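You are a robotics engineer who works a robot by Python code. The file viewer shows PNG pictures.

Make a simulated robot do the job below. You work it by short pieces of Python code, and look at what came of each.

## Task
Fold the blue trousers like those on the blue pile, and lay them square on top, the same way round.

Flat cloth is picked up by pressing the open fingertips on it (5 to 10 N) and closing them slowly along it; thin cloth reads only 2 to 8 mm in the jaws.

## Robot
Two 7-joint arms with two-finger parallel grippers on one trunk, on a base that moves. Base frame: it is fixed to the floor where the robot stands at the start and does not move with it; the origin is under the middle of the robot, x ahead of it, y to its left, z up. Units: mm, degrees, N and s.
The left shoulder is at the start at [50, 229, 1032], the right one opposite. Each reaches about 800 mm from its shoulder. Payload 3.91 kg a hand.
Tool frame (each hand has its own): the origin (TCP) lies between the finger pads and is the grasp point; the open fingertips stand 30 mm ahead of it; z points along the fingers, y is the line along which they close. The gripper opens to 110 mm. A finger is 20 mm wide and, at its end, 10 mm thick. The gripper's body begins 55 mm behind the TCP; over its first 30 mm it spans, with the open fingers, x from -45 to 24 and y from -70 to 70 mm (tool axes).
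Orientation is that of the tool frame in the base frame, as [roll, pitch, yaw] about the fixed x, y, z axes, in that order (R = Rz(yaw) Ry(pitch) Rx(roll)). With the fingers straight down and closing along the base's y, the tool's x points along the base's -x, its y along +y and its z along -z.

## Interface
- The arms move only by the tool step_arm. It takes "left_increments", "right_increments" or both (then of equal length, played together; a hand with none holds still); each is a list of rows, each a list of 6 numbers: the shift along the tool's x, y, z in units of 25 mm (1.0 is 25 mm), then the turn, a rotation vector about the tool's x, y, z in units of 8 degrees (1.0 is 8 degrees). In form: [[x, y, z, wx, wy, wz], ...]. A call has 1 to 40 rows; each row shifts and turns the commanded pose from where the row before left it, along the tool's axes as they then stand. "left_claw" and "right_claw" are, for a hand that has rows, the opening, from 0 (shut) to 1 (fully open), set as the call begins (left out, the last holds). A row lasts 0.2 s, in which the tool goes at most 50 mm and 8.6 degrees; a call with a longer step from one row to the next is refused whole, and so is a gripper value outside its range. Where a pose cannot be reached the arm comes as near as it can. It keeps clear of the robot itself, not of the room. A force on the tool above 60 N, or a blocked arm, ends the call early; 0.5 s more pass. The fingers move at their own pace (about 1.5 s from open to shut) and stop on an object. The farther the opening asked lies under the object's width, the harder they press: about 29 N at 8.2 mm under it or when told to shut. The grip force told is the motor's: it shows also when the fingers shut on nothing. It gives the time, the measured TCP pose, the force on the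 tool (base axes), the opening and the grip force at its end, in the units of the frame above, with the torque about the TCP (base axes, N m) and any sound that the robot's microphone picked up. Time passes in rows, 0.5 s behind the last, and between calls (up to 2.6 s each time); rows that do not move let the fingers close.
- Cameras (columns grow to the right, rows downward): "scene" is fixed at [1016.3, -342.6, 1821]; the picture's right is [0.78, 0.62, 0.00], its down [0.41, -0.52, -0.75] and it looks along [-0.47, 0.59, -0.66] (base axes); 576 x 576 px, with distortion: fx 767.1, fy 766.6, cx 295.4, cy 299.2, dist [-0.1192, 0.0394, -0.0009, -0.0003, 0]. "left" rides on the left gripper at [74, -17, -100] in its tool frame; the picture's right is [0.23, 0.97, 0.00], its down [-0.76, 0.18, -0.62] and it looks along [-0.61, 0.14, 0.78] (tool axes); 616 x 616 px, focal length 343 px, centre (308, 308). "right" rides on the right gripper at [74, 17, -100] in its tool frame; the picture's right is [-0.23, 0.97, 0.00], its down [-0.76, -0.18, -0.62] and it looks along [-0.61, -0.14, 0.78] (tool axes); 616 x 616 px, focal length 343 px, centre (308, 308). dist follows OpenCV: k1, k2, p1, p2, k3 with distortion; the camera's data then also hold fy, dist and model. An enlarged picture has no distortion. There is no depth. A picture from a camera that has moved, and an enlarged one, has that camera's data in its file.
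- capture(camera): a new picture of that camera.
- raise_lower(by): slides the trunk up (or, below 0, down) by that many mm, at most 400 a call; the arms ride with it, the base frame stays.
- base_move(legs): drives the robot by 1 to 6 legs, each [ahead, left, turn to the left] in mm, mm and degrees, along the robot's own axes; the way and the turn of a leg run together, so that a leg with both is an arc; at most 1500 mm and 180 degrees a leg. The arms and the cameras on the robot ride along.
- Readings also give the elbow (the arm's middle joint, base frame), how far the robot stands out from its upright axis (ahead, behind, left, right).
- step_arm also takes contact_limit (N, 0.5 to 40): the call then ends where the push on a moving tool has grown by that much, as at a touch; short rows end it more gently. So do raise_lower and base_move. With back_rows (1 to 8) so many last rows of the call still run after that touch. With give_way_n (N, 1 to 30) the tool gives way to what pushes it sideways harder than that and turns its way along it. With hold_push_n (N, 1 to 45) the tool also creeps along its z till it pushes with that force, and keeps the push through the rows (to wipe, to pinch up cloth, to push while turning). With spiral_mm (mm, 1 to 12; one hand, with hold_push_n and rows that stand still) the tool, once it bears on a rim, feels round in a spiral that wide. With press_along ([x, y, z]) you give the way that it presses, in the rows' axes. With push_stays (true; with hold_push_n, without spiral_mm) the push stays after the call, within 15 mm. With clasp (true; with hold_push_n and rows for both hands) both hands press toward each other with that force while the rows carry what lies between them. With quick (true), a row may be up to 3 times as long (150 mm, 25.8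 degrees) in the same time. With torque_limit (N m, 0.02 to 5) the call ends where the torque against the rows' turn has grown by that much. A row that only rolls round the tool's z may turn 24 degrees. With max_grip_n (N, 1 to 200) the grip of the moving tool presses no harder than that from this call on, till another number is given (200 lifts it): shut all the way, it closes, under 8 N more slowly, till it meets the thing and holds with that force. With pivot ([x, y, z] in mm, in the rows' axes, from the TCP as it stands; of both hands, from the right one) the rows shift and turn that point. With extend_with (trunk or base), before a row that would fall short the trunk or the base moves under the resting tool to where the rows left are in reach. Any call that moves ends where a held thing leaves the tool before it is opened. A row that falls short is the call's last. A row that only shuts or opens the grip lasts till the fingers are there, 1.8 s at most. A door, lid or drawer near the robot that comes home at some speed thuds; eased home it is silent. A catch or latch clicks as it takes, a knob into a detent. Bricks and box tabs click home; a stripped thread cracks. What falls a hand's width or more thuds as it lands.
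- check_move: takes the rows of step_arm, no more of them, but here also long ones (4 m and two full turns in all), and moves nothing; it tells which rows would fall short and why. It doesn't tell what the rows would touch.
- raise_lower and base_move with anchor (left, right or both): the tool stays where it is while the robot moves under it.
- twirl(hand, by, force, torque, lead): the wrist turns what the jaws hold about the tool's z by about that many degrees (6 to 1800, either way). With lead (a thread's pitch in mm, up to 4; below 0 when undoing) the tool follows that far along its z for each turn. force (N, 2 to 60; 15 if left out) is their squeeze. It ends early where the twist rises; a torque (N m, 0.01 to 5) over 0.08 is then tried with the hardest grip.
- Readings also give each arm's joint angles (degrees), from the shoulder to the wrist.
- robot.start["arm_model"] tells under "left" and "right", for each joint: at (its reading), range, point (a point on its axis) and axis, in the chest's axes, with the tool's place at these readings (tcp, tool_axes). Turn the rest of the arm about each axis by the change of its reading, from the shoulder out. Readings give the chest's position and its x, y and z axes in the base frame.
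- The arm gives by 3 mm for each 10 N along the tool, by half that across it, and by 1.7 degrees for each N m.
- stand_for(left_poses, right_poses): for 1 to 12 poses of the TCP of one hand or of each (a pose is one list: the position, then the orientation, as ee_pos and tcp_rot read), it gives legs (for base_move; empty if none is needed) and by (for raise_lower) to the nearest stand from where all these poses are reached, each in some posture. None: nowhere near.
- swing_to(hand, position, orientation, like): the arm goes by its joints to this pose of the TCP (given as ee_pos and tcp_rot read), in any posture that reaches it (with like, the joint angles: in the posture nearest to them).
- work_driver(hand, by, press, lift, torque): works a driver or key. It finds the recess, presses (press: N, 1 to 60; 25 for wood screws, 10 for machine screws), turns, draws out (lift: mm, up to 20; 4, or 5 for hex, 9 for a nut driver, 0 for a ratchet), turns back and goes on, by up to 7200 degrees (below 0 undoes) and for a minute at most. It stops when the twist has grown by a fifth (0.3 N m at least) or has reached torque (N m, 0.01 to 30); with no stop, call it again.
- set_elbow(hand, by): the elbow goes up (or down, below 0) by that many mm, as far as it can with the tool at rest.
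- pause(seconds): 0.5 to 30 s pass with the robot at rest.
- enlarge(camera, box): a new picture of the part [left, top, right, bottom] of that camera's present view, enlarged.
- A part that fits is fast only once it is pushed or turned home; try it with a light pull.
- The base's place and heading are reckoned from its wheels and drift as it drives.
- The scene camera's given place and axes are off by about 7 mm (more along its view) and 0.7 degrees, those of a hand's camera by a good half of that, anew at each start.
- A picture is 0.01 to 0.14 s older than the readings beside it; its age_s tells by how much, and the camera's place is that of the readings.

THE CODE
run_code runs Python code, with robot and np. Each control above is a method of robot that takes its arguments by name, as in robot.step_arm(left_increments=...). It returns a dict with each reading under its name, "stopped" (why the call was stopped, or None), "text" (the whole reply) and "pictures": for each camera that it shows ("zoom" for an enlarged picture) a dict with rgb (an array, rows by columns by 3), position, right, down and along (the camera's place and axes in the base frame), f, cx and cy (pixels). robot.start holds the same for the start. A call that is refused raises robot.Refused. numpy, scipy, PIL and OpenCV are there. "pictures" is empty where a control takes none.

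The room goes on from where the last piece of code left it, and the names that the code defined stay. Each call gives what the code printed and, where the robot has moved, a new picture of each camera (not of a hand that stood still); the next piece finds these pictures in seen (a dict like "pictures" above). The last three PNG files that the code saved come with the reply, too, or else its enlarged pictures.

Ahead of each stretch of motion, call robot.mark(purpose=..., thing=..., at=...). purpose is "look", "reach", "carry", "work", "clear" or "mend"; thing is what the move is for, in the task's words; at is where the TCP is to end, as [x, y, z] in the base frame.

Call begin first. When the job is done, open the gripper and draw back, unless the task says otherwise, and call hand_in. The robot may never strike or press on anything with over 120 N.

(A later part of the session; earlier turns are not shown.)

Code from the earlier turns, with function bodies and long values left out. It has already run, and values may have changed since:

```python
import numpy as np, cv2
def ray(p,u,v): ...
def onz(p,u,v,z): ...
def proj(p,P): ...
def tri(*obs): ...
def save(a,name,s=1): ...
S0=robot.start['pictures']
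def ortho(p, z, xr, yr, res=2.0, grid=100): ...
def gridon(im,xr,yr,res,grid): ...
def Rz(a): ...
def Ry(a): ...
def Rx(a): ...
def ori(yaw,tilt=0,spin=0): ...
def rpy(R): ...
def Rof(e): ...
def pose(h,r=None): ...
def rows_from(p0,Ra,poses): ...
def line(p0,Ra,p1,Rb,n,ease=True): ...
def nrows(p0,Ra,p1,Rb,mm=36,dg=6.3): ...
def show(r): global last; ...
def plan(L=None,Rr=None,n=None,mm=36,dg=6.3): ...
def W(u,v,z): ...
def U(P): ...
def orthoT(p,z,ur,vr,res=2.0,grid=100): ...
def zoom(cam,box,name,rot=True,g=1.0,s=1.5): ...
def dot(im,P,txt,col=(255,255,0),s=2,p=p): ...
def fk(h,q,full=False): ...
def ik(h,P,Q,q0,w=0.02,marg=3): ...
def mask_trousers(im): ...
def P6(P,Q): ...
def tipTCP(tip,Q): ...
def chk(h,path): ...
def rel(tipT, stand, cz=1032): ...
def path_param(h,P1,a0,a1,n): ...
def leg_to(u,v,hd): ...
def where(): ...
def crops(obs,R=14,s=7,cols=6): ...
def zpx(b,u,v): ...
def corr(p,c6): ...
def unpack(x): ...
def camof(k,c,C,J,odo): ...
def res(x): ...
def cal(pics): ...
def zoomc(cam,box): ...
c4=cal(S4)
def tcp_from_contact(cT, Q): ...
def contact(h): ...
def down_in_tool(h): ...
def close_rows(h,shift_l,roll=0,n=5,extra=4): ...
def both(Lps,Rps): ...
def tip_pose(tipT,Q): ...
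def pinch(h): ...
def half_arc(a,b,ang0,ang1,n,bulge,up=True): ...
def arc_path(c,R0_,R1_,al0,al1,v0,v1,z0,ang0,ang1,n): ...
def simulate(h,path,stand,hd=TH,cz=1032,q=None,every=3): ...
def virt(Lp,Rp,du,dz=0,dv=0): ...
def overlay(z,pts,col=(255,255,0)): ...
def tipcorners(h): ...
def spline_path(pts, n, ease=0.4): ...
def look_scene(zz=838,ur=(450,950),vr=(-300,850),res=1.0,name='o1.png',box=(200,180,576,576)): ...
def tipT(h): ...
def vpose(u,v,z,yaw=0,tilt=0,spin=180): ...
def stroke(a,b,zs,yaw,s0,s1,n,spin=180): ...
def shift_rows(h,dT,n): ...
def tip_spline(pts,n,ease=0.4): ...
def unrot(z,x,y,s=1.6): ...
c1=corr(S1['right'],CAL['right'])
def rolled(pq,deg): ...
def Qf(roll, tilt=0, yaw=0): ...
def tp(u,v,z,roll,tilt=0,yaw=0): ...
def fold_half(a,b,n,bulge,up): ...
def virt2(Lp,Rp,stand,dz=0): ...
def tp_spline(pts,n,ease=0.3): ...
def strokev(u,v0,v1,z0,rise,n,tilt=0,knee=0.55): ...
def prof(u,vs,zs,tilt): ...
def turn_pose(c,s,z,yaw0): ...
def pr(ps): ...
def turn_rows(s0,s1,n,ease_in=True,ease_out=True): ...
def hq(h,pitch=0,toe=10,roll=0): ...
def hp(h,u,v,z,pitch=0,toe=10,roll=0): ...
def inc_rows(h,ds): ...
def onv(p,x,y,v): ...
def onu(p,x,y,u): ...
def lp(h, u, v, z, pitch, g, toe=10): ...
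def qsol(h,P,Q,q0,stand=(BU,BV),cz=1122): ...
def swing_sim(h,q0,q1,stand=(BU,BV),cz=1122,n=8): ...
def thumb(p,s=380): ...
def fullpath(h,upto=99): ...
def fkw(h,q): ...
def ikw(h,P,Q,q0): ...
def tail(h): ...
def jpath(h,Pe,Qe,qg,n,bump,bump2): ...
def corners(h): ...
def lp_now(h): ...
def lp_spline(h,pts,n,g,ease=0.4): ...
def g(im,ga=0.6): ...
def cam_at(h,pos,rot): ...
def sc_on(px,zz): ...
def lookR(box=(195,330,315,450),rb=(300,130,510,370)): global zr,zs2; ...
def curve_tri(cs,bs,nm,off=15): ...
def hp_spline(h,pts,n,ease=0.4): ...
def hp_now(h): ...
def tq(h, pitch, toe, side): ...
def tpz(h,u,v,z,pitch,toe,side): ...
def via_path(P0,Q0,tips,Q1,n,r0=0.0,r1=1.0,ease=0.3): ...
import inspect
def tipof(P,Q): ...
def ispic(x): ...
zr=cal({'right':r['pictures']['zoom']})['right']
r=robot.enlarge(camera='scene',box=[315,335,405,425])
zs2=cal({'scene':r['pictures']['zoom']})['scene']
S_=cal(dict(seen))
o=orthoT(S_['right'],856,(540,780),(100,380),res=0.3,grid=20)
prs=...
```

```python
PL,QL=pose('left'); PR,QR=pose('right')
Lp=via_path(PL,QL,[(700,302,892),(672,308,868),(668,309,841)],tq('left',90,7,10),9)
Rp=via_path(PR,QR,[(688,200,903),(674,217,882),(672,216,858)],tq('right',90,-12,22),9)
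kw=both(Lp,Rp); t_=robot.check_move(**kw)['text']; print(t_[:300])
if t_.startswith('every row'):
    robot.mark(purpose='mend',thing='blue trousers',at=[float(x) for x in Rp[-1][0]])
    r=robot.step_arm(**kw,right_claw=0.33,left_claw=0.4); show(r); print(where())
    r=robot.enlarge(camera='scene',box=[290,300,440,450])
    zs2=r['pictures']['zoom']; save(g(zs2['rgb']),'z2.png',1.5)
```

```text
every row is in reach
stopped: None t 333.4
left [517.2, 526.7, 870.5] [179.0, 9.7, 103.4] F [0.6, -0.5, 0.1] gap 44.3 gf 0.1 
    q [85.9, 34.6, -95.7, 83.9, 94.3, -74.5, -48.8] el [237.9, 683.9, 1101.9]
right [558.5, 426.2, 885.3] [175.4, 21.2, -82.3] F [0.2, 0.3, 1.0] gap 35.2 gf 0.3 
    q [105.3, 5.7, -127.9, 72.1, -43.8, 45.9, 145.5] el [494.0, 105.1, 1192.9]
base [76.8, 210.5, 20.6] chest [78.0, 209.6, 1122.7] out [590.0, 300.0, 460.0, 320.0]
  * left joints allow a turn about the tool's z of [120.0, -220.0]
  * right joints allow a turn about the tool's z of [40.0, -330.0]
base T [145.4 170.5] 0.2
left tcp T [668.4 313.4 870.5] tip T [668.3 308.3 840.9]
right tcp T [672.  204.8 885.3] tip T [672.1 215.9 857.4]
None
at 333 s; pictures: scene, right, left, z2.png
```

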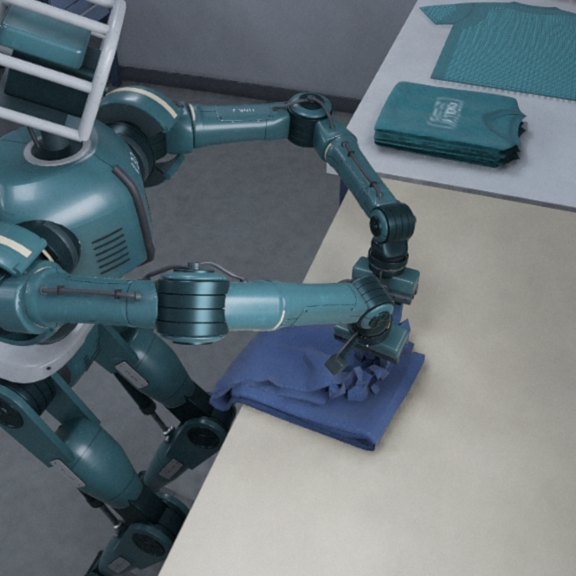

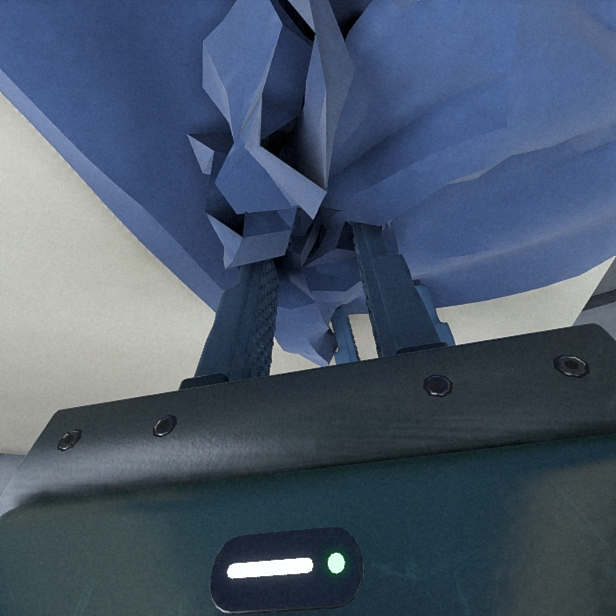

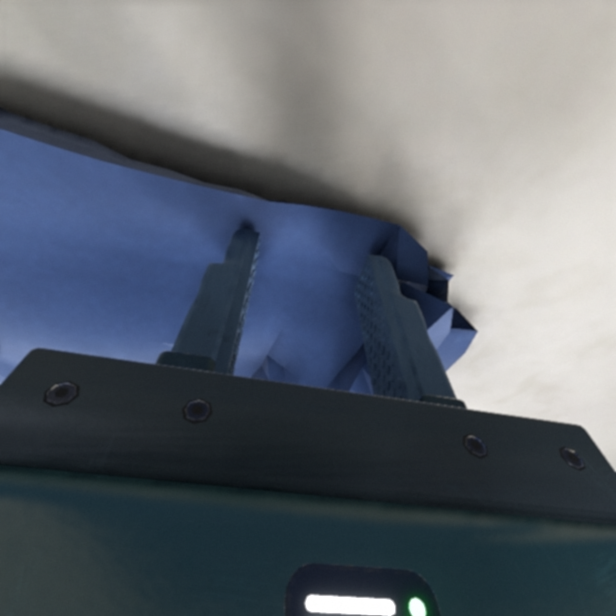

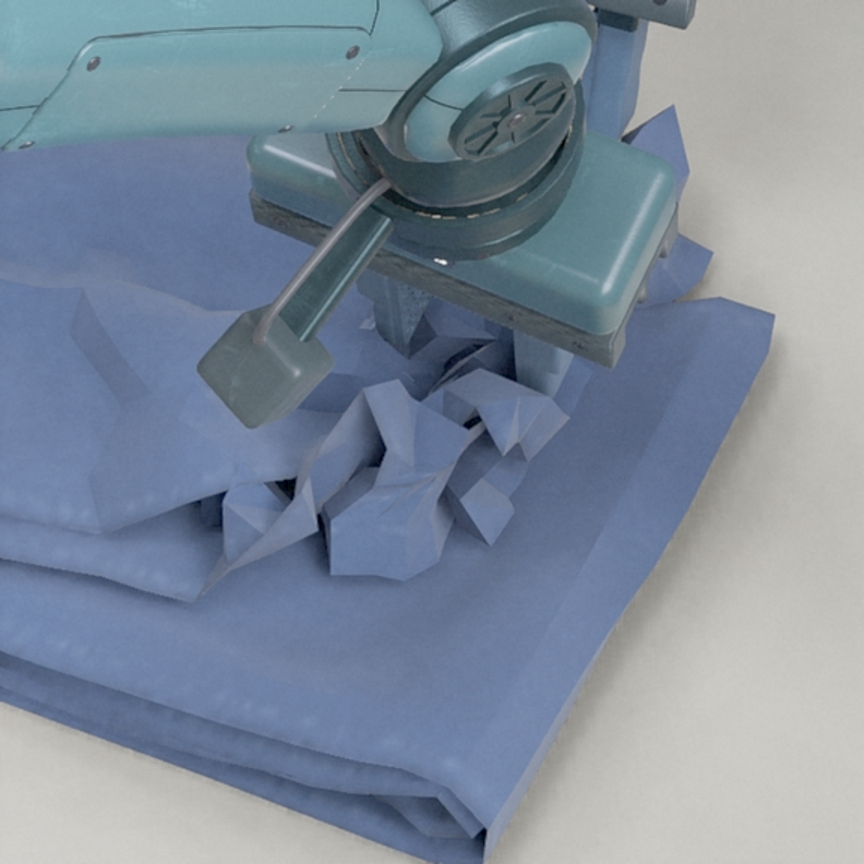

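```python
zr_prev=zr; zs_prev=zs2
r=robot.enlarge(camera='right',box=[140,0,450,310])
zr=cal({'right':r['pictures']['zoom']})['right']; save(g(zr['rgb']),'z1.png',1.6)
r=robot.enlarge(camera='scene',box=[315,335,405,425])
zs2=cal({'scene':r['pictures']['zoom']})['scene']; save(g(zs2['rgb']),'z2.png',1.6)
print(U(np.array(zr['position'])),U(np.array(zr_prev['position'])))
```

```text
[644.  105.5 953.9] [ 680.7   59.1 1008.7]
at 333 s; pictures: z1.png, z2.png
```

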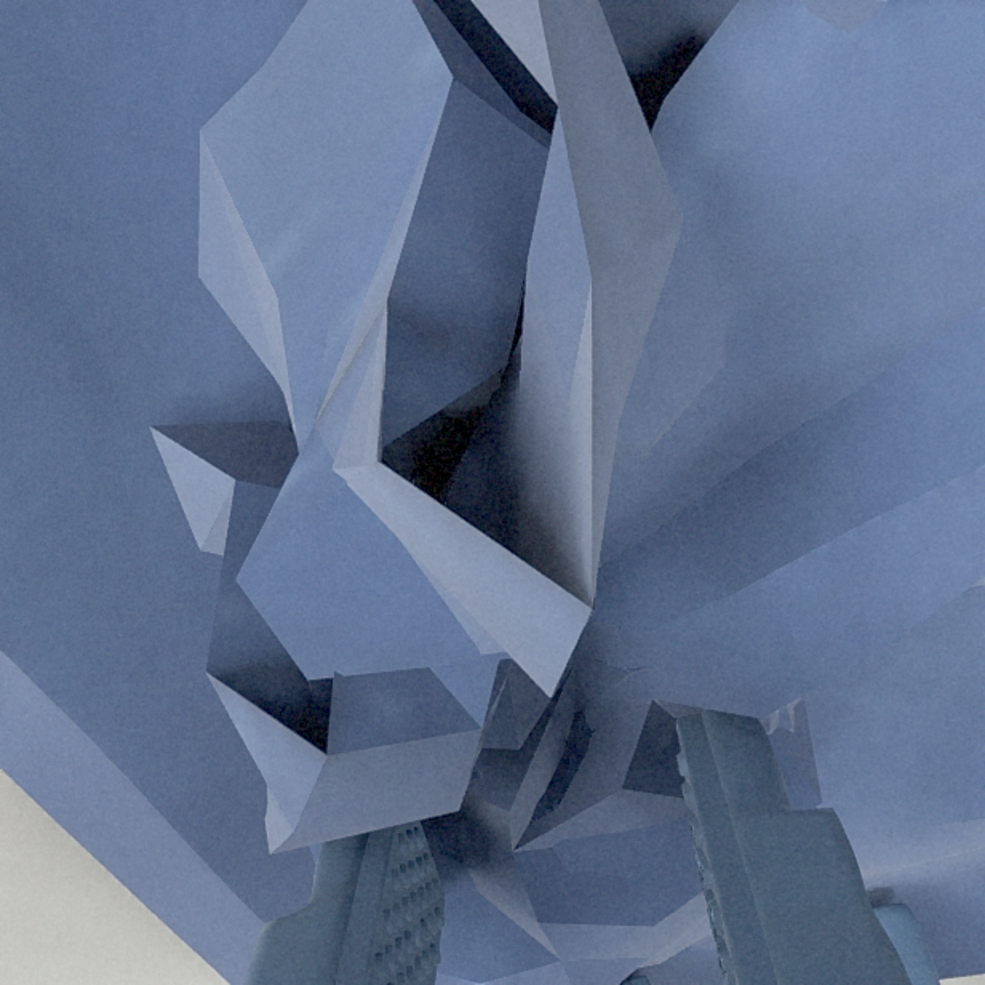

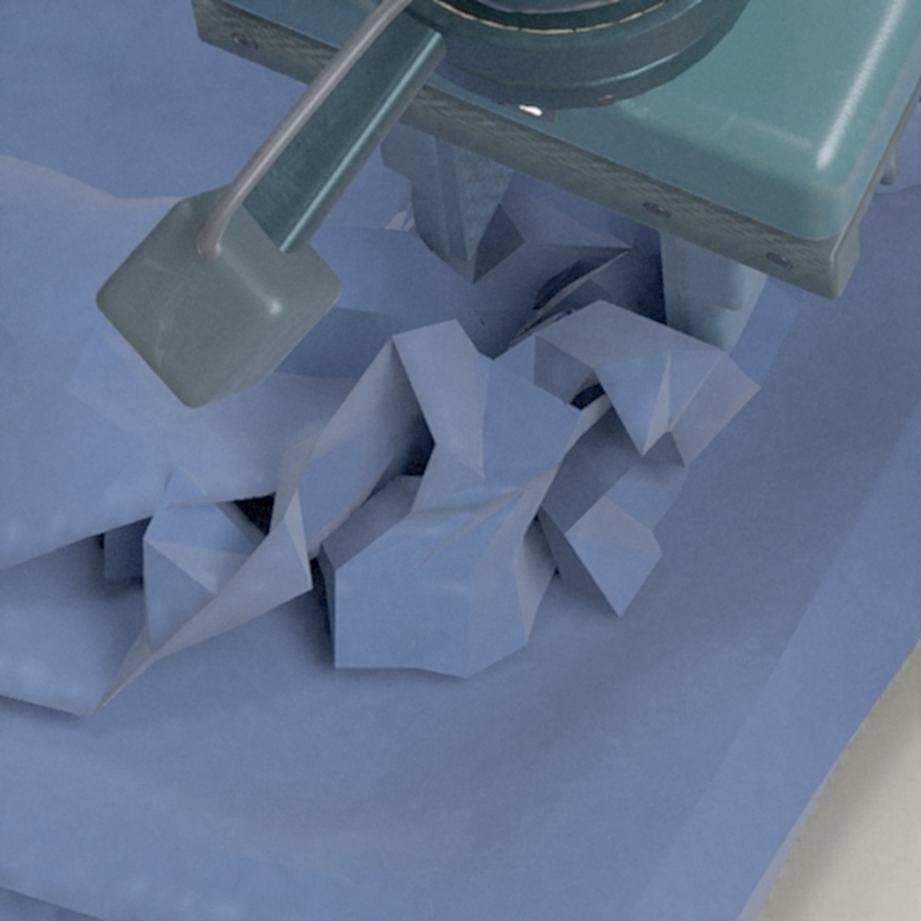

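```python
prs=[((592,607),(392,338)),((551,696),(458,320)),((380,461),(435,445)),((335,468),(483,477)),((237,579),(578,410)),((452,78),(335,570)),((201,132),(467,677)),((199,275),(527,645)),((149,427),(620,616)),((202,550),(662,553)),((235,480),(605,497)),((207,671),(645,457)),((270,852),(725,350)),((460,810),(600,300)),((480,730),(533,338)),((592,283),(297,492)),((558,105),(311,589)),((682,215),(285,455)),((680,735),(470,262))]
for a,b in prs:
    t=tri((zr,a[0]/1.6,a[1]/1.6),(zs2,b[0]/1.6,b[1]/1.6))
    print(a,b,np.round(U(t[0])), t[1], '| scene ray at z=860,880:',np.round(U(onz(zs2,b[0]/1.6,b[1]/1.6,860))),np.round(U(onz(zs2,b[0]/1.6,b[1]/1.6,880))))
print([np.round(U(c)) for c in corners('right')])
```

```text
(592, 607) (392, 338) [652. 160. 895.] [2.4, 2.4] | scene ray at z=860,880: [645. 195. 860.] [649. 177. 880.]
(551, 696) (458, 320) [660. 176. 884.] [2.6, 2.6] | scene ray at z=860,880: [655. 202. 860.] [658. 184. 880.]
(380, 461) (435, 445) [662. 147. 887.] [2.2, 2.2] | scene ray at z=860,880: [658. 174. 860.] [662. 156. 880.]
(335, 468) (483, 477) [669. 154. 874.] [2.5, 2.5] | scene ray at z=860,880: [667. 169. 860.] [671. 152. 880.]
(237, 579) (578, 410) [681. 159. 882.] [7.4, 7.4] | scene ray at z=860,880: [679. 188. 860.] [682. 170. 880.]
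(452, 78) (335, 570) [649. 137. 865.] [1.3, 1.3] | scene ray at z=860,880: [649. 142. 860.] [653. 125. 880.]
(201, 132) (467, 677) [671. 139. 843.] [1.9, 1.9] | scene ray at z=860,880: [675. 127. 860.] [679. 110. 880.]
(199, 275) (527, 645) [679. 149. 842.] [2.3, 2.3] | scene ray at z=860,880: [683. 136. 860.] [686. 119. 880.]
(149, 427) (620, 616) [692. 159. 843.] [2.6, 2.6] | scene ray at z=860,880: [696. 147. 860.] [699. 130. 880.]
(202, 550) (662, 553) [696. 173. 844.] [2.7, 2.7] | scene ray at z=860,880: [699. 162. 860.] [702. 145. 880.]
(235, 480) (605, 497) [685. 163. 859.] [6.9, 6.9] | scene ray at z=860,880: [687. 171. 860.] [691. 153. 880.]
(207, 671) (645, 457) [693. 170. 869.] [2.9, 2.9] | scene ray at z=860,880: [692. 181. 860.] [695. 164. 880.]
(270, 852) (725, 350) [701. 194. 872.] [3.1, 3.1] | scene ray at z=860,880: [699. 209. 860.] [702. 190. 880.]
(460, 810) (600, 300) [679. 200. 871.] [2.6, 2.6] | scene ray at z=860,880: [676. 214. 860.] [680. 195. 880.]
(480, 730) (533, 338) [670. 186. 874.] [2.2, 2.2] | scene ray at z=860,880: [668. 202. 860.] [671. 183. 880.]
(592, 283) (297, 492) [643. 149. 871.] [1.9, 1.9] | scene ray at z=860,880: [639. 157. 860.] [643. 139. 880.]
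(558, 105) (311, 589) [643. 150. 845.] [1.0, 1.0] | scene ray at z=860,880: [647. 137. 860.] [651. 120. 880.]
(682, 215) (285, 455) [639. 142. 885.] [1.1, 1.1] | scene ray at z=860,880: [635. 164. 860.] [639. 147. 880.]
(680, 735) (470, 262) [653. 217. 856.] [1.4, 1.4] | scene ray at z=860,880: [653. 216. 860.] [657. 197. 880.]
[array([691., 222., 860.]), array([701., 220., 859.]), array([657., 228., 862.]), array([647., 230., 863.]), array([687., 203., 852.]), array([697., 202., 852.]), array([653., 210., 855.]), array([643., 212., 856.])]
at 333 s; pictures: none, as the robot has not moved
```

```python
PL,QL=pose('left'); PR,QR=pose('right')
Q1=tq('right',95,-8,4)
Rp=via_path(PR,QR,[(668,214,885),(645,195,903),(614,156,890),(610,147,860)],Q1,9)
Lp=via_path(PL,QL,[(668,308,835)],QL,9)
kw=both(Lp,Rp); t_=robot.check_move(**kw)['text']; print(t_[:300])
if t_.startswith('every row'):
    r=robot.step_arm(**kw,right_claw=0.12); show(r); print(where())
    r=robot.enlarge(camera='scene',box=[290,300,440,450])
    zs2=r['pictures']['zoom']; save(g(zs2['rgb']),'z2.png',1.5)
```

```text
every row is in reach
stopped: None t 336.4
left [516.3, 526.5, 864.7] [179.0, 9.7, 103.5] F [0.9, -0.3, 1.1] gap 44.3 gf 0.0 
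    q [85.4, 34.6, -95.8, 83.9, 93.8, -73.9, -48.7] el [237.0, 684.0, 1098.9]
right [523.3, 349.4, 889.8] [174.4, 4.2, -77.9] F [-0.1, 0.0, 0.9] gap 13.1 gf 0.0 
    q [115.1, 6.1, -134.7, 86.1, -47.1, 53.6, 151.8] el [480.1, 94.8, 1241.2]
base [76.8, 210.5, 20.6] chest [78.1, 209.6, 1122.7] out [580.0, 300.0, 460.0, 320.0]
  * left joints allow a turn about the tool's z of [120.0, -220.0]
  * right joints allow a turn about the tool's z of [30.0, -330.0]
base T [145.4 170.5] 0.2
left tcp T [667.4 313.5 864.7] tip T [667.4 308.4 835.1]
right tcp T [612.3 145.1 889.8] tip T [609.7 147.7 860. ]
None
at 336 s; pictures: scene, right, left, z2.png
```

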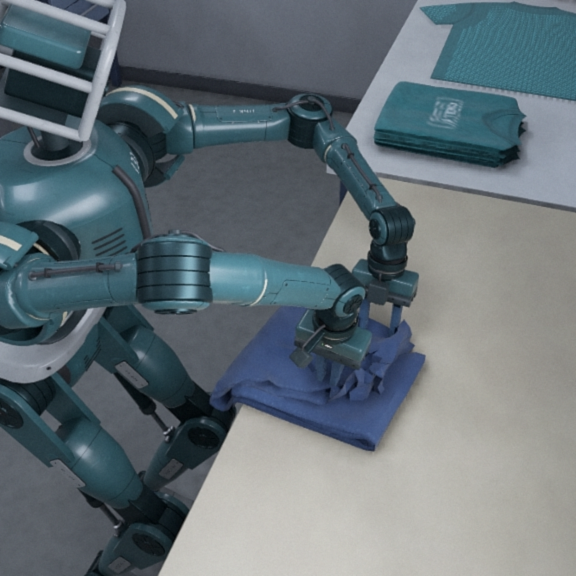

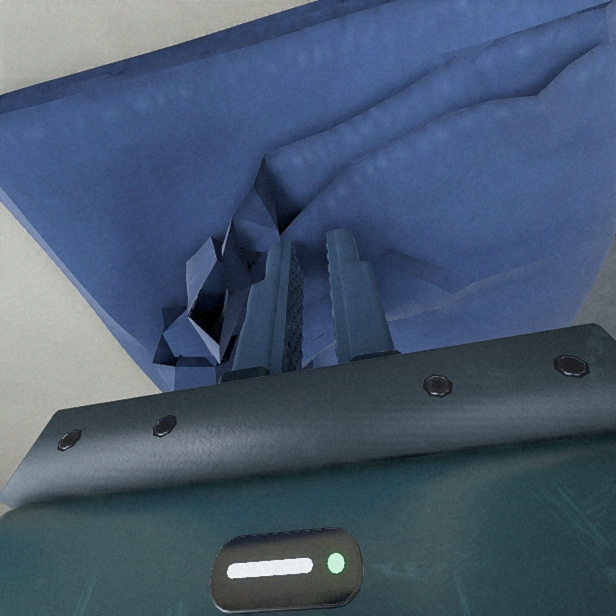

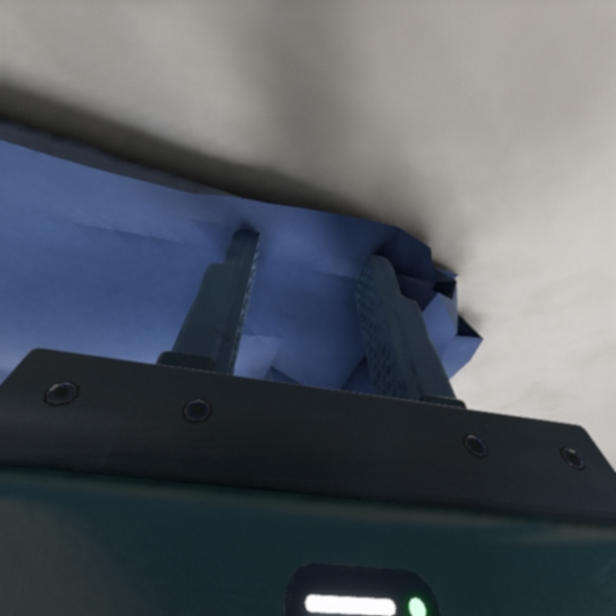

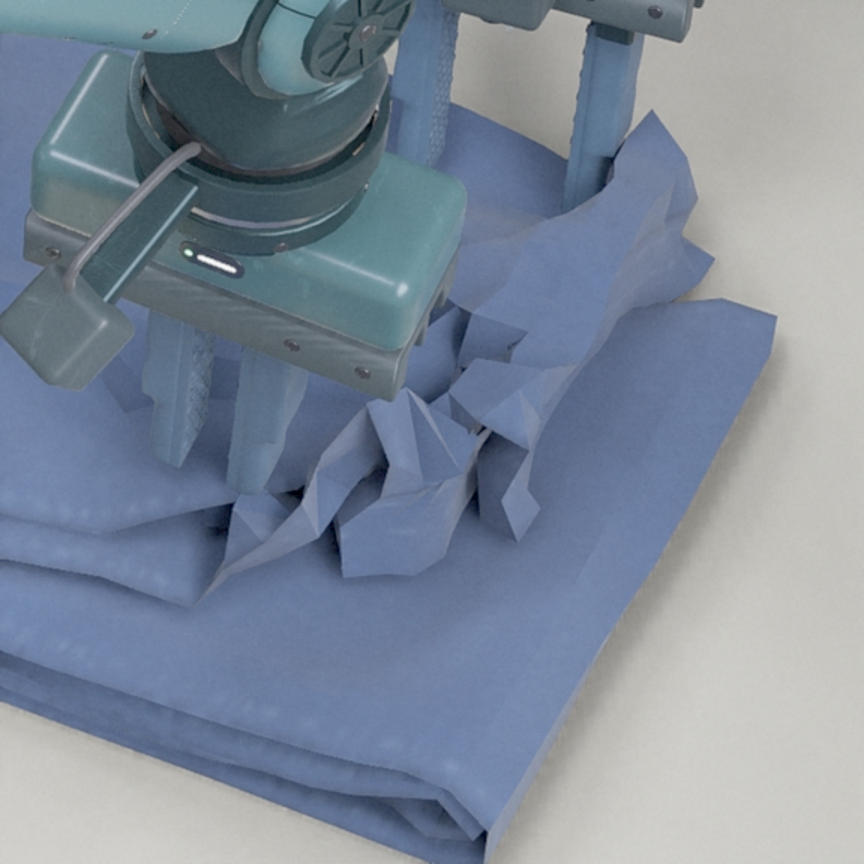

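```python
PR,QR=pose('right')
Rp=via_path(PR,QR,[(630,143,853),(655,139,848),(690,135,846.5),(712,133,847.5),(724,133,858),(726,136,888)],QR,16,ease=0.2)
r=robot.step_arm(right_increments=rows_from(PR,QR,Rp)); show(r); print(where())
r=robot.enlarge(camera='scene',box=[290,300,440,450])
zs2=r['pictures']['zoom']; save(g(zs2['rgb']),'z2.png',1.5)
```

```text
stopped: None t 341.2
left [516.7, 526.7, 864.3] [179.0, 9.7, 103.5] F [0.7, 0.1, 1.1] gap 44.3 gf 0.1 
    q [85.0, 34.4, -96.0, 83.6, 93.6, -73.6, -48.9] el [237.8, 684.0, 1099.9]
right [637.0, 378.3, 917.1] [174.0, 4.3, -77.7] F [0.0, 0.1, 0.2] gap 13.1 gf 0.0 
    q [101.1, 0.8, -124.7, 45.8, -49.5, 76.0, 133.1] el [488.1, 132.0, 1173.8]
base [76.8, 210.5, 20.6] chest [78.0, 209.8, 1125.6] out [650.0, 300.0, 450.0, 300.0]
  * right joints allow a turn about the tool's z of [40.0, -310.0]
base T [145.4 170.5] 0.2
left tcp T [667.9 313.6 864.3] tip T [667.8 308.5 834.7]
right tcp T [728.9 132.5 917.1] tip T [726.1 135.2 887.3]
None
at 341 s; pictures: scene, right, z2.png
```

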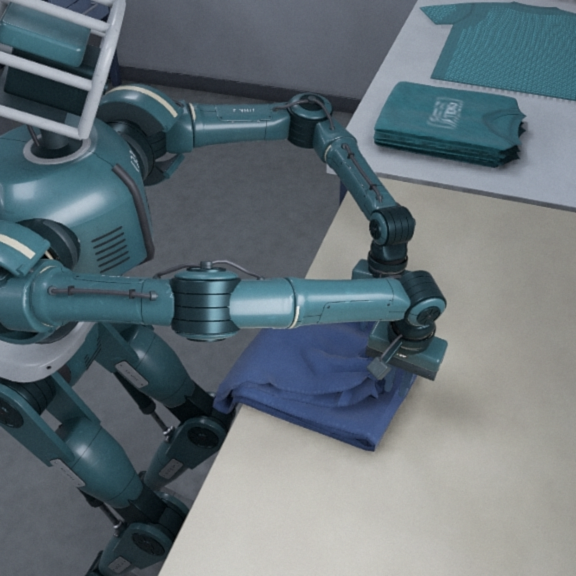

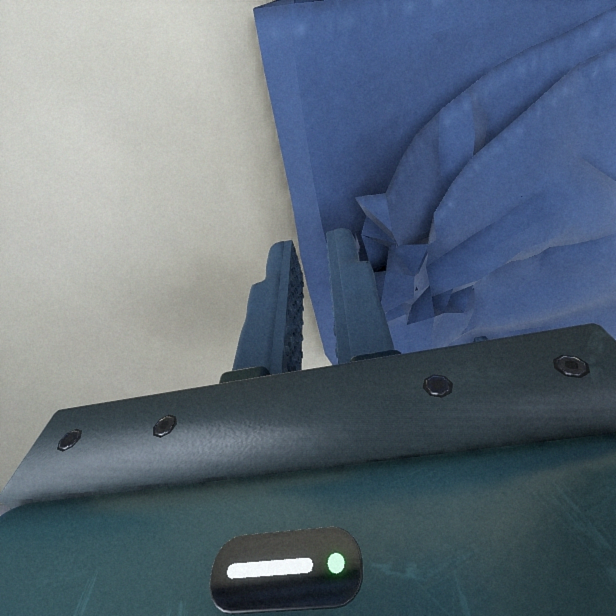

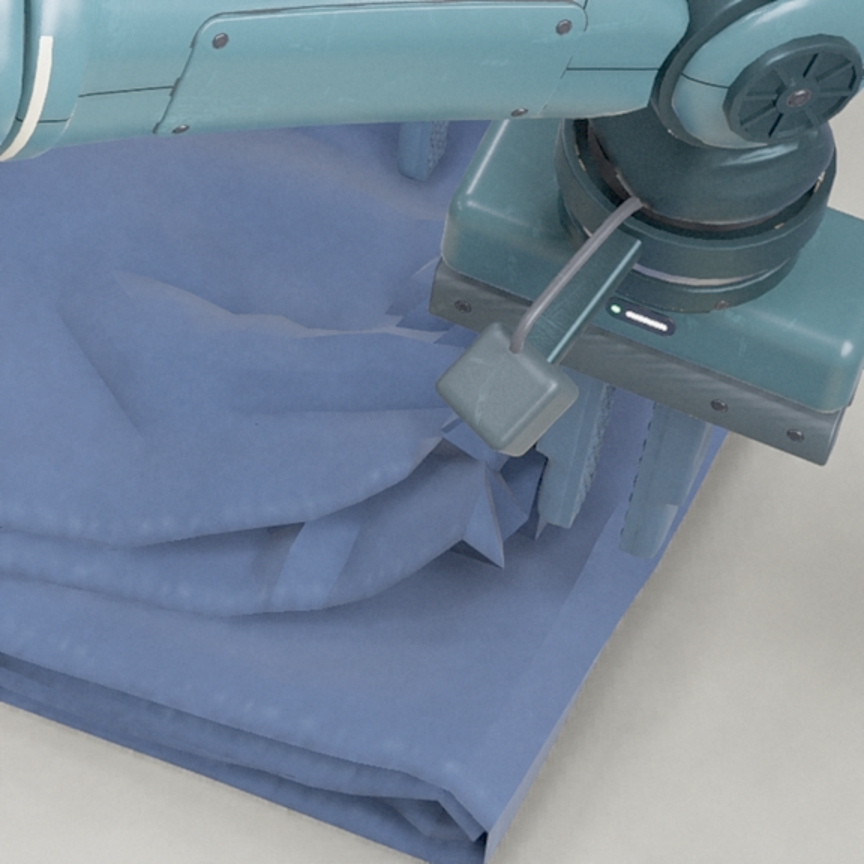

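```python
r=robot.enlarge(camera='right',box=[320,130,560,370])
zr=cal({'right':r['pictures']['zoom']})['right']; save(g(zr['rgb']),'z1.png',1.4)
r=robot.enlarge(camera='scene',box=[195,345,295,445])
save(g(r['pictures']['zoom']['rgb']),'z2.png',1.3)
r=robot.enlarge(camera='left',box=[220,140,520,440])
zl=cal({'left':r['pictures']['zoom']})['left']; save(g(zl['rgb'],0.5),'z3.png',1.4)
```

```text
at 341 s; pictures: z1.png, z2.png, z3.png
```

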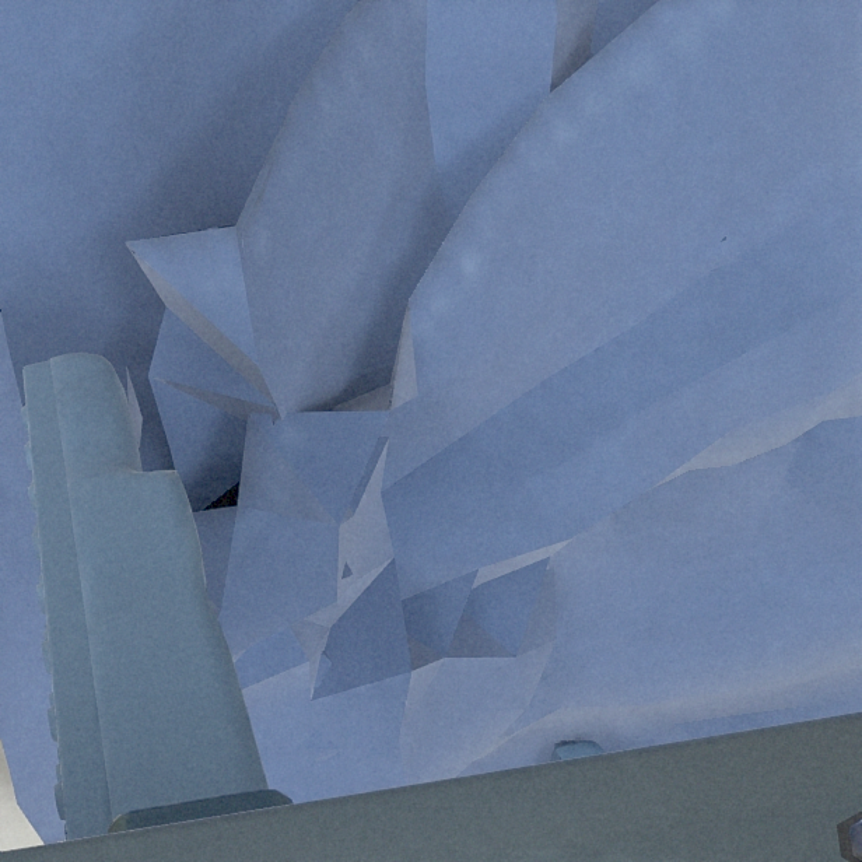

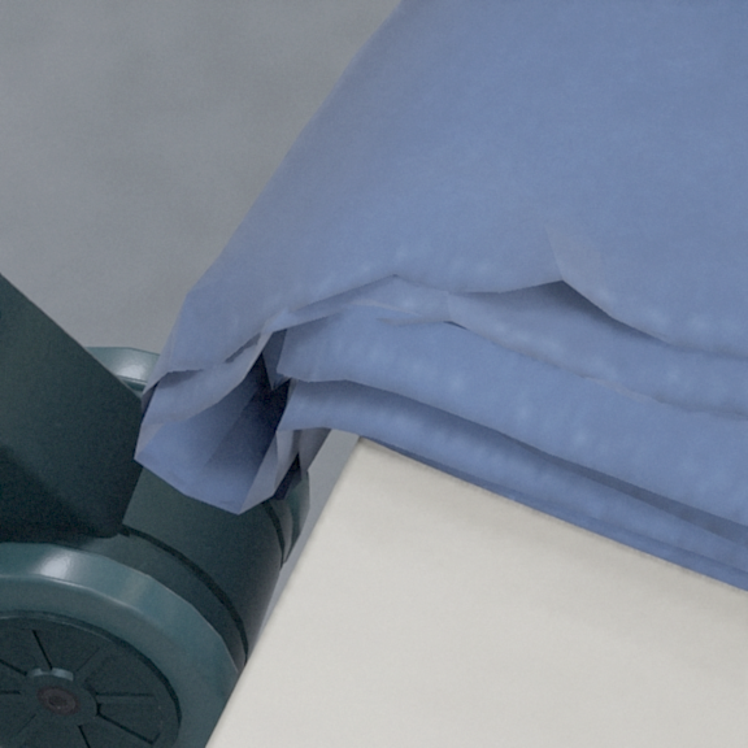

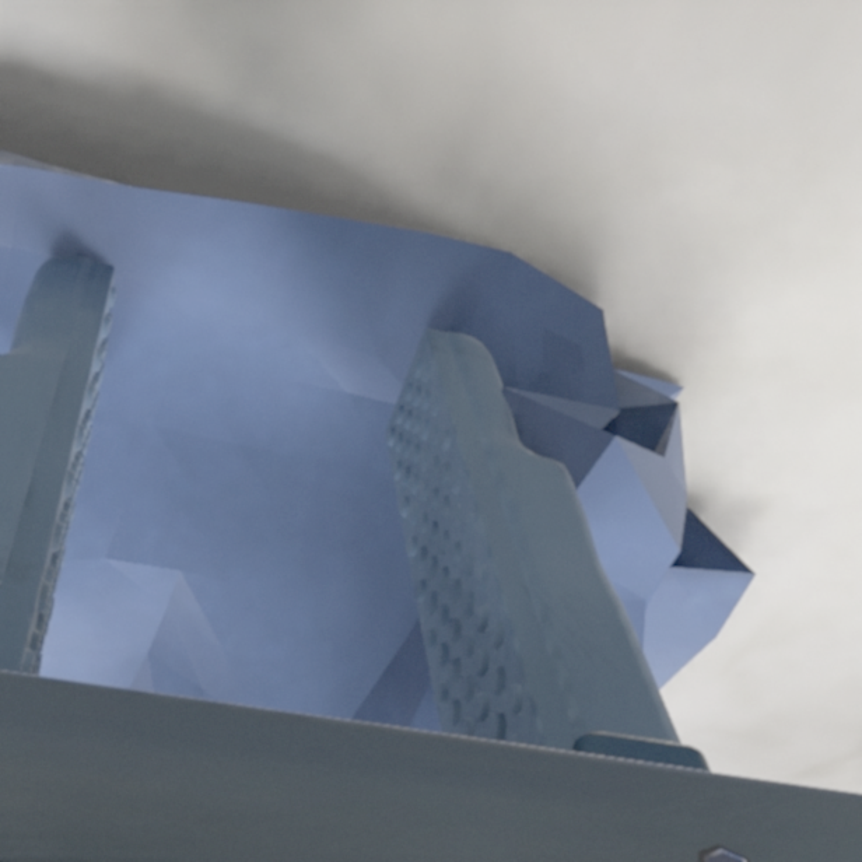

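```python
PL,QL=pose('left'); PR,QR=pose('right')
Q1=tq('right',95,-8,11)
Rp1=via_path(PR,QR,[(685,170,892),(645,200,882),(640,206,860)],Q1,8)
Rp2=via_path(*Rp1[-1],[(665,205,855),(695,202,853),(715,200,853),(726,198,860),(728,190,900)],Q1,13,ease=0.2)
Lp1=via_path(PL,QL,[(668,308,835.5)],QL,5)
Lp1+=via_path(*Lp1[-1],[(668,306,847)],QL,3)
Lp2=via_path(*Lp1[-1],[(690,305,847),(715,303,847),(728,302,850),(734,304,865),(734,312,905)],QL,13,ease=0.2)
kw=both(Lp1+Lp2,Rp1+Rp2); t_=robot.check_move(**kw)['text']; print(t_[:300])
if t_.startswith('every row'):
    robot.mark(purpose='mend',thing='blue trousers',at=[float(x) for x in Rp2[-1][0]])
    r=robot.step_arm(**kw); show(r); print(where())
    r=robot.enlarge(camera='scene',box=[290,300,440,450])
    zs2=r['pictures']['zoom']; save(g(zs2['rgb']),'z2.png',1.5)
```

```text
every row is in reach
stopped: None t 346.0
left [577.8, 553.7, 934.3] [179.2, 9.9, 103.5] F [1.3, -0.2, -0.4] gap 44.4 gf 0.1 
    q [90.1, 25.6, -91.3, 62.6, 98.8, -83.3, -60.5] el [274.0, 651.1, 1127.1]
right [620.8, 427.5, 928.6] [173.6, 10.8, -77.9] F [-0.1, -0.2, 0.1] gap 13.1 gf 0.1 
    q [98.9, -3.6, -119.9, 39.8, -48.0, 75.3, 132.9] el [478.8, 154.0, 1164.9]
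base [76.8, 210.5, 20.6] chest [77.9, 209.6, 1126.9] out [660.0, 300.0, 410.0, 300.0]
  * left joints allow a turn about the tool's z of [110.0, -230.0]
  * right joints allow a turn about the tool's z of [40.0, -310.0]
base T [145.4 170.5] 0.2
left tcp T [734.6 317.6 934.3] tip T [734.4 312.4 904.7]
right tcp T [730.9 184.3 928.6] tip T [728.4 190.3 899.3]
None
at 346 s; pictures: scene, right, left, z2.png
```

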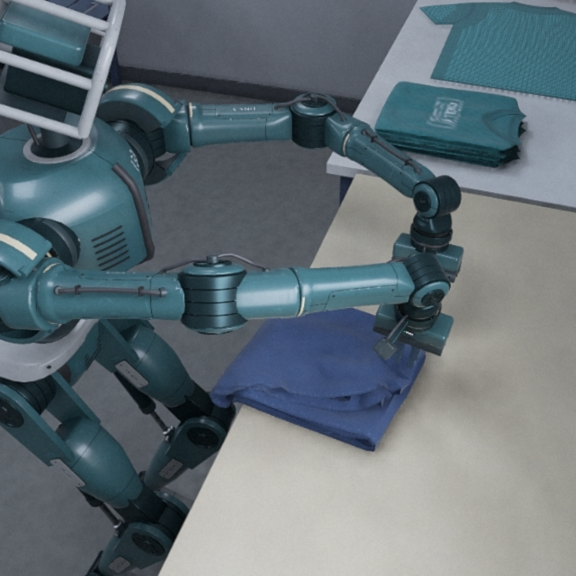

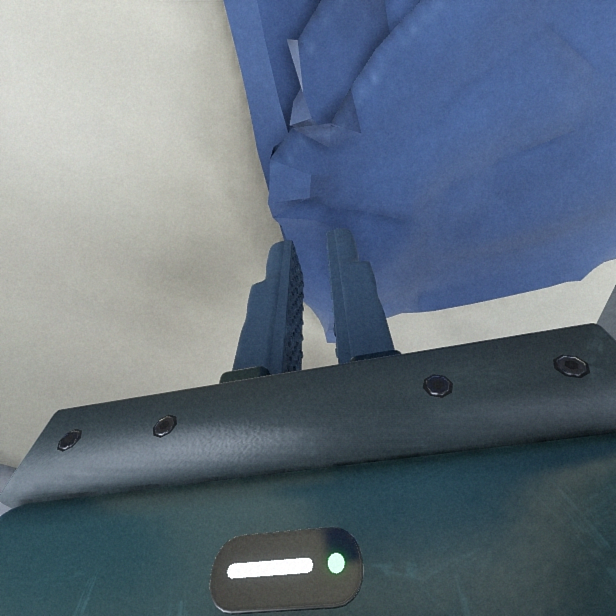

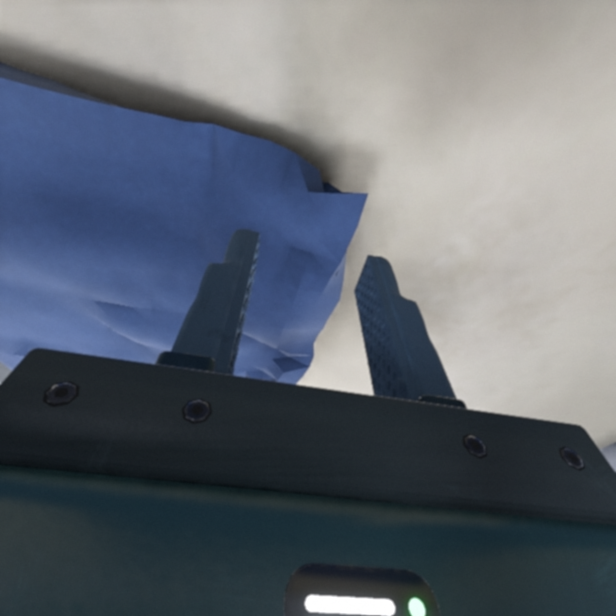

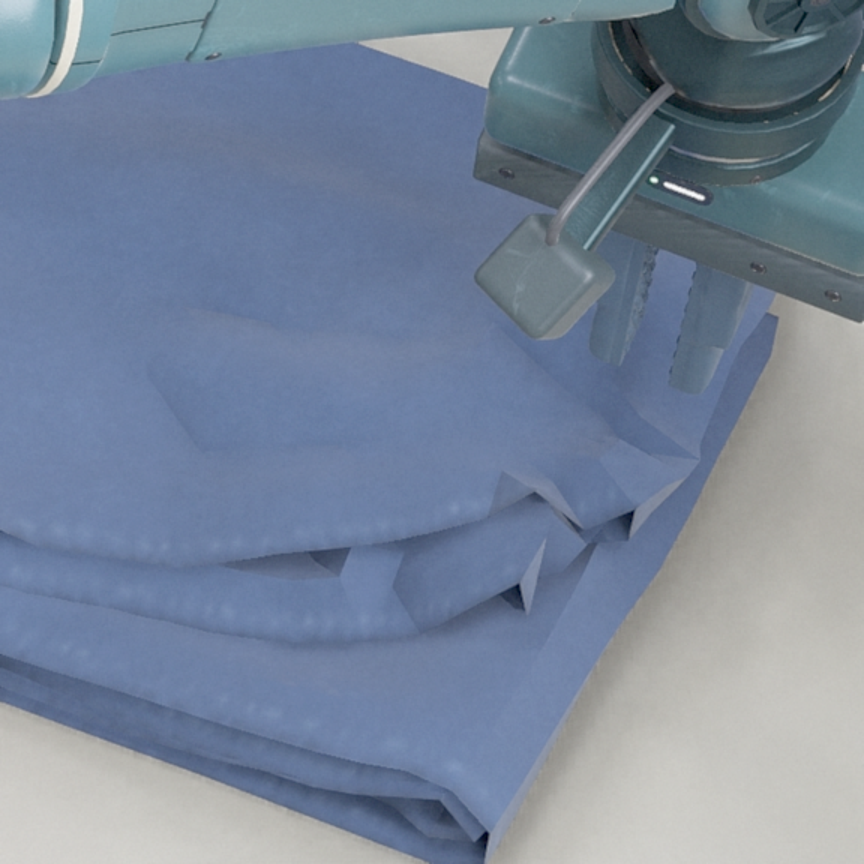

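```python
r=robot.enlarge(camera='scene',box=[195,345,295,445])
zs2=cal({'scene':r['pictures']['zoom']})['scene']; save(g(zs2['rgb']),'z2.png',1.3)
r=robot.enlarge(camera='scene',box=[195,270,445,470])
zs3=cal({'scene':r['pictures']['zoom']})['scene']
o=orthoT(zs3,852,(400,800),(20,400),res=0.45,grid=50); save(g(o),'a.png',1)
r=robot.enlarge(camera='right',box=[200,0,460,260])
zr=cal({'right':r['pictures']['zoom']})['right']; save(g(zr['rgb']),'z1.png',1.3)
```

```text
at 346 s; pictures: z2.png, a.png, z1.png
```

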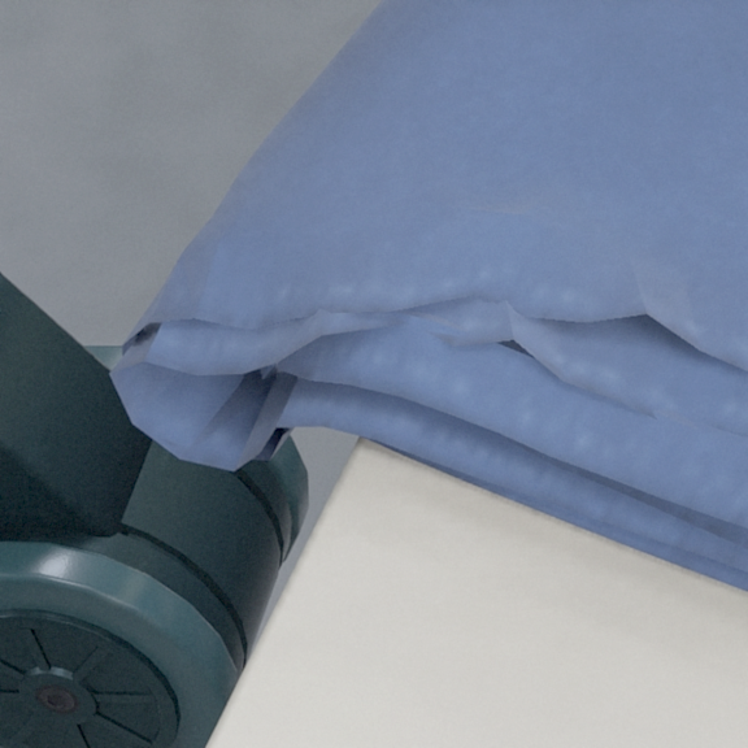

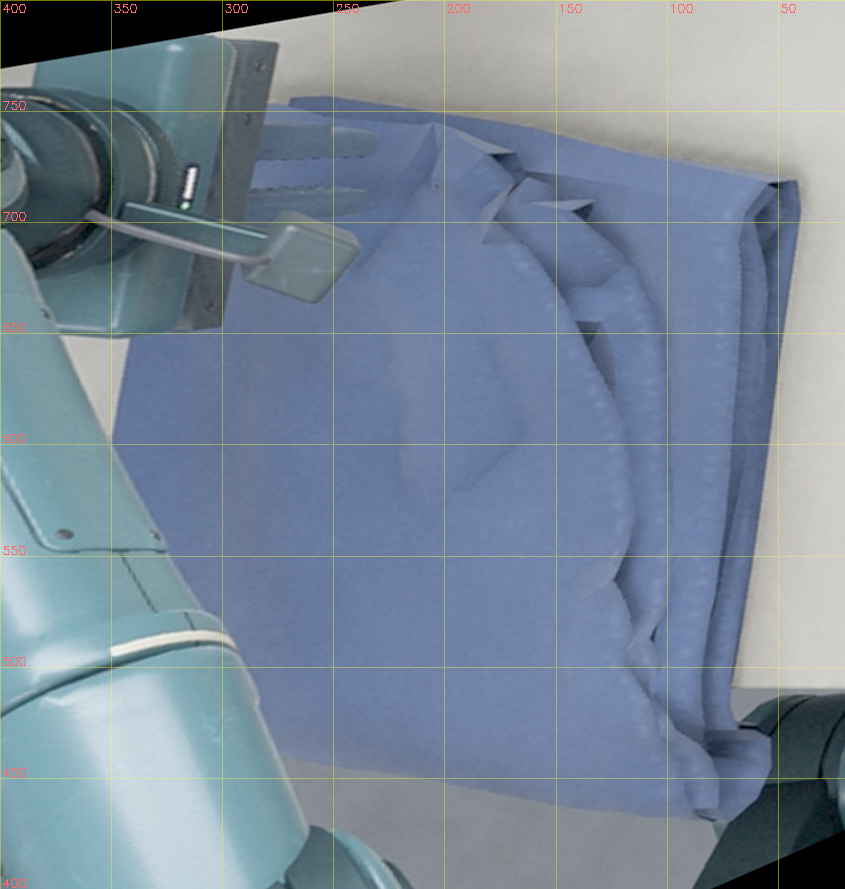

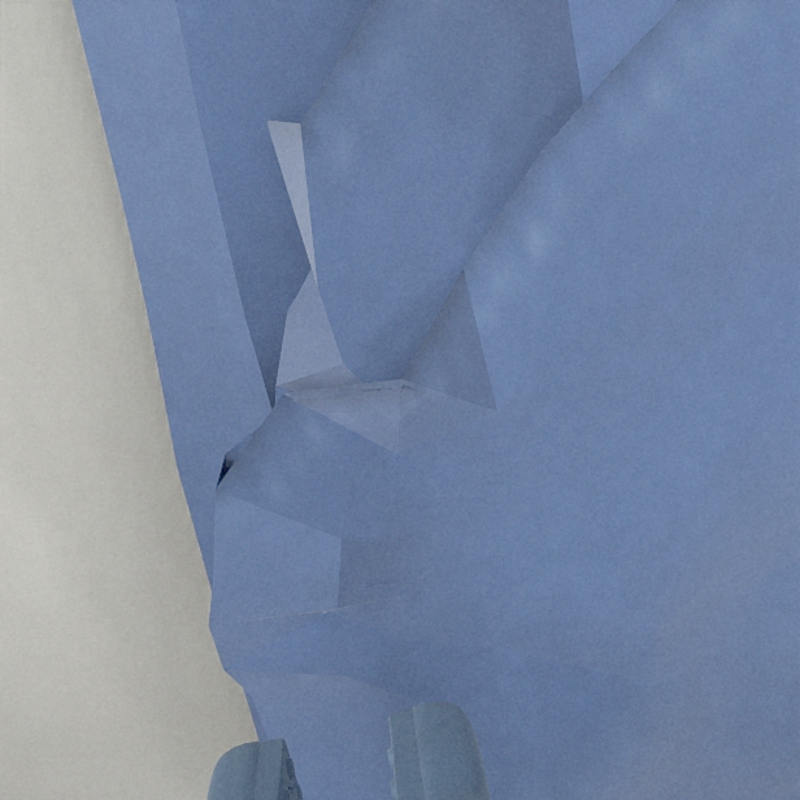

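```python
for nm,px in [('table edge',(360,437)),('bottom layer',(290,430)),('low',(268,458)),('U bottom',(232,470)),('U1',(175,458)),('U2',(135,425)),('U outer',(112,375)),('U3',(150,360)),('top',(165,320)),('top2',(255,330)),('top3',(330,312)),('hem',(275,370))]:
    print(nm,[np.round(U(onv(zs2,px[0]/1.3,px[1]/1.3,vv))) for vv in (88,98)])
s0c=cal({'scene':S0['scene']})['scene']
o=orthoT(s0c,832,(450,1200),(-350,820),res=1.1,grid=100); save(g(o),'a.png',1)
```

```text
table edge [array([484., -86., 830.]), array([483., -75., 817.])]
bottom layer [array([467., -80., 826.]), array([466., -69., 813.])]
low [array([462., -78., 814.]), array([460., -67., 801.])]
U bottom [array([453., -74., 806.]), array([451., -63., 793.])]
U1 [array([439., -70., 805.]), array([438., -58., 792.])]
U2 [array([431., -66., 814.]), array([429., -55., 801.])]
U outer [array([427., -65., 830.]), array([425., -54., 817.])]
U3 [array([436., -68., 838.]), array([435., -57., 826.])]
top [array([441., -70., 854.]), array([440., -59., 841.])]
top2 [array([462., -78., 858.]), array([460., -67., 845.])]
top3 [array([479., -84., 870.]), array([478., -73., 858.])]
hem [array([465., -79., 846.]), array([464., -68., 833.])]
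at 346 s; pictures: a.png
```

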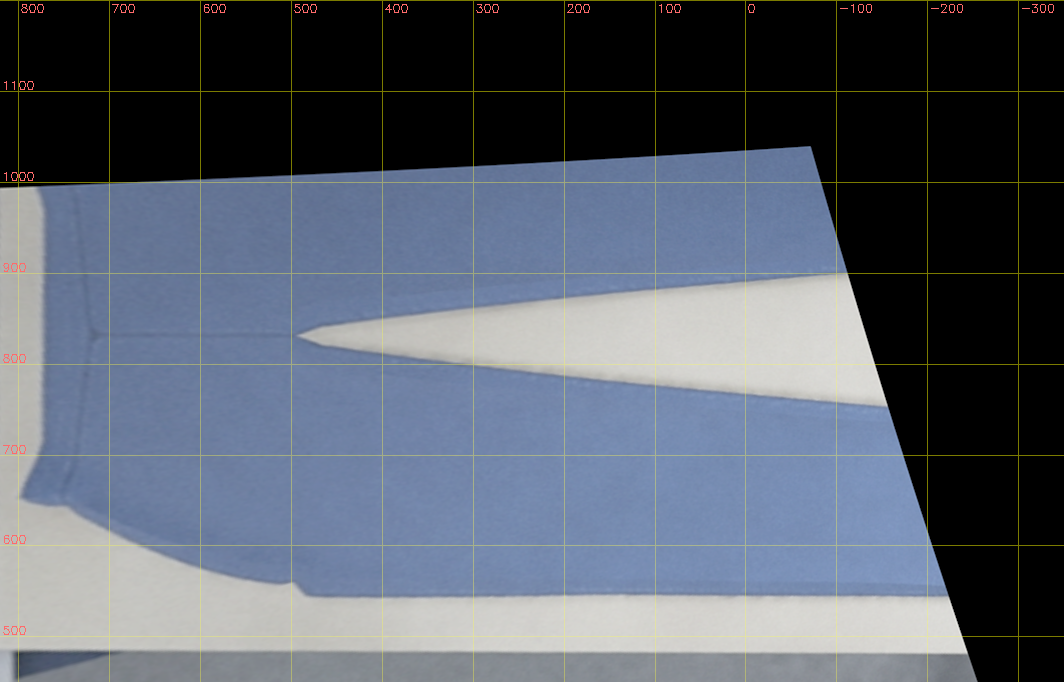

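```python
for nm,px in [('table edge',(360,437)),('bottom layer',(290,430)),('low',(268,458)),('U bottom',(232,470)),('U1',(175,458)),('U2',(135,425)),('U outer',(112,375)),('U3',(150,360)),('top',(165,320)),('top2',(255,330)),('top3',(330,312)),('hem',(275,370))]:
    print(nm,[np.round(onv(zs2,px[0]/1.3,px[1]/1.3,vv)) for vv in (88,98)])
o=orthoT(c4['right'],834,(450,1200),(-500,200),res=1.0,grid=100); save(g(o),'a.png',1)
o=orthoT(c1,834,(450,1200),(-500,200),res=1.0,grid=100); save(g(o),'b.png',1)
```

```text
table edge [array([483.,  88., 830.]), array([479.,  98., 817.])]
bottom layer [array([466.,  88., 826.]), array([461.,  98., 813.])]
low [array([460.,  88., 814.]), array([455.,  98., 801.])]
U bottom [array([450.,  88., 806.]), array([445.,  98., 793.])]
U1 [array([436.,  88., 805.]), array([431.,  98., 792.])]
U2 [array([427.,  88., 814.]), array([422.,  98., 801.])]
U outer [array([423.,  88., 830.]), array([417.,  98., 817.])]
U3 [array([433.,  88., 838.]), array([427.,  98., 826.])]
top [array([438.,  88., 854.]), array([432.,  98., 841.])]
top2 [array([460.,  88., 858.]), array([455.,  98., 845.])]
top3 [array([478.,  88., 870.]), array([474.,  98., 858.])]
hem [array([464.,  88., 846.]), array([459.,  98., 833.])]
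at 346 s; pictures: a.png, b.png
```

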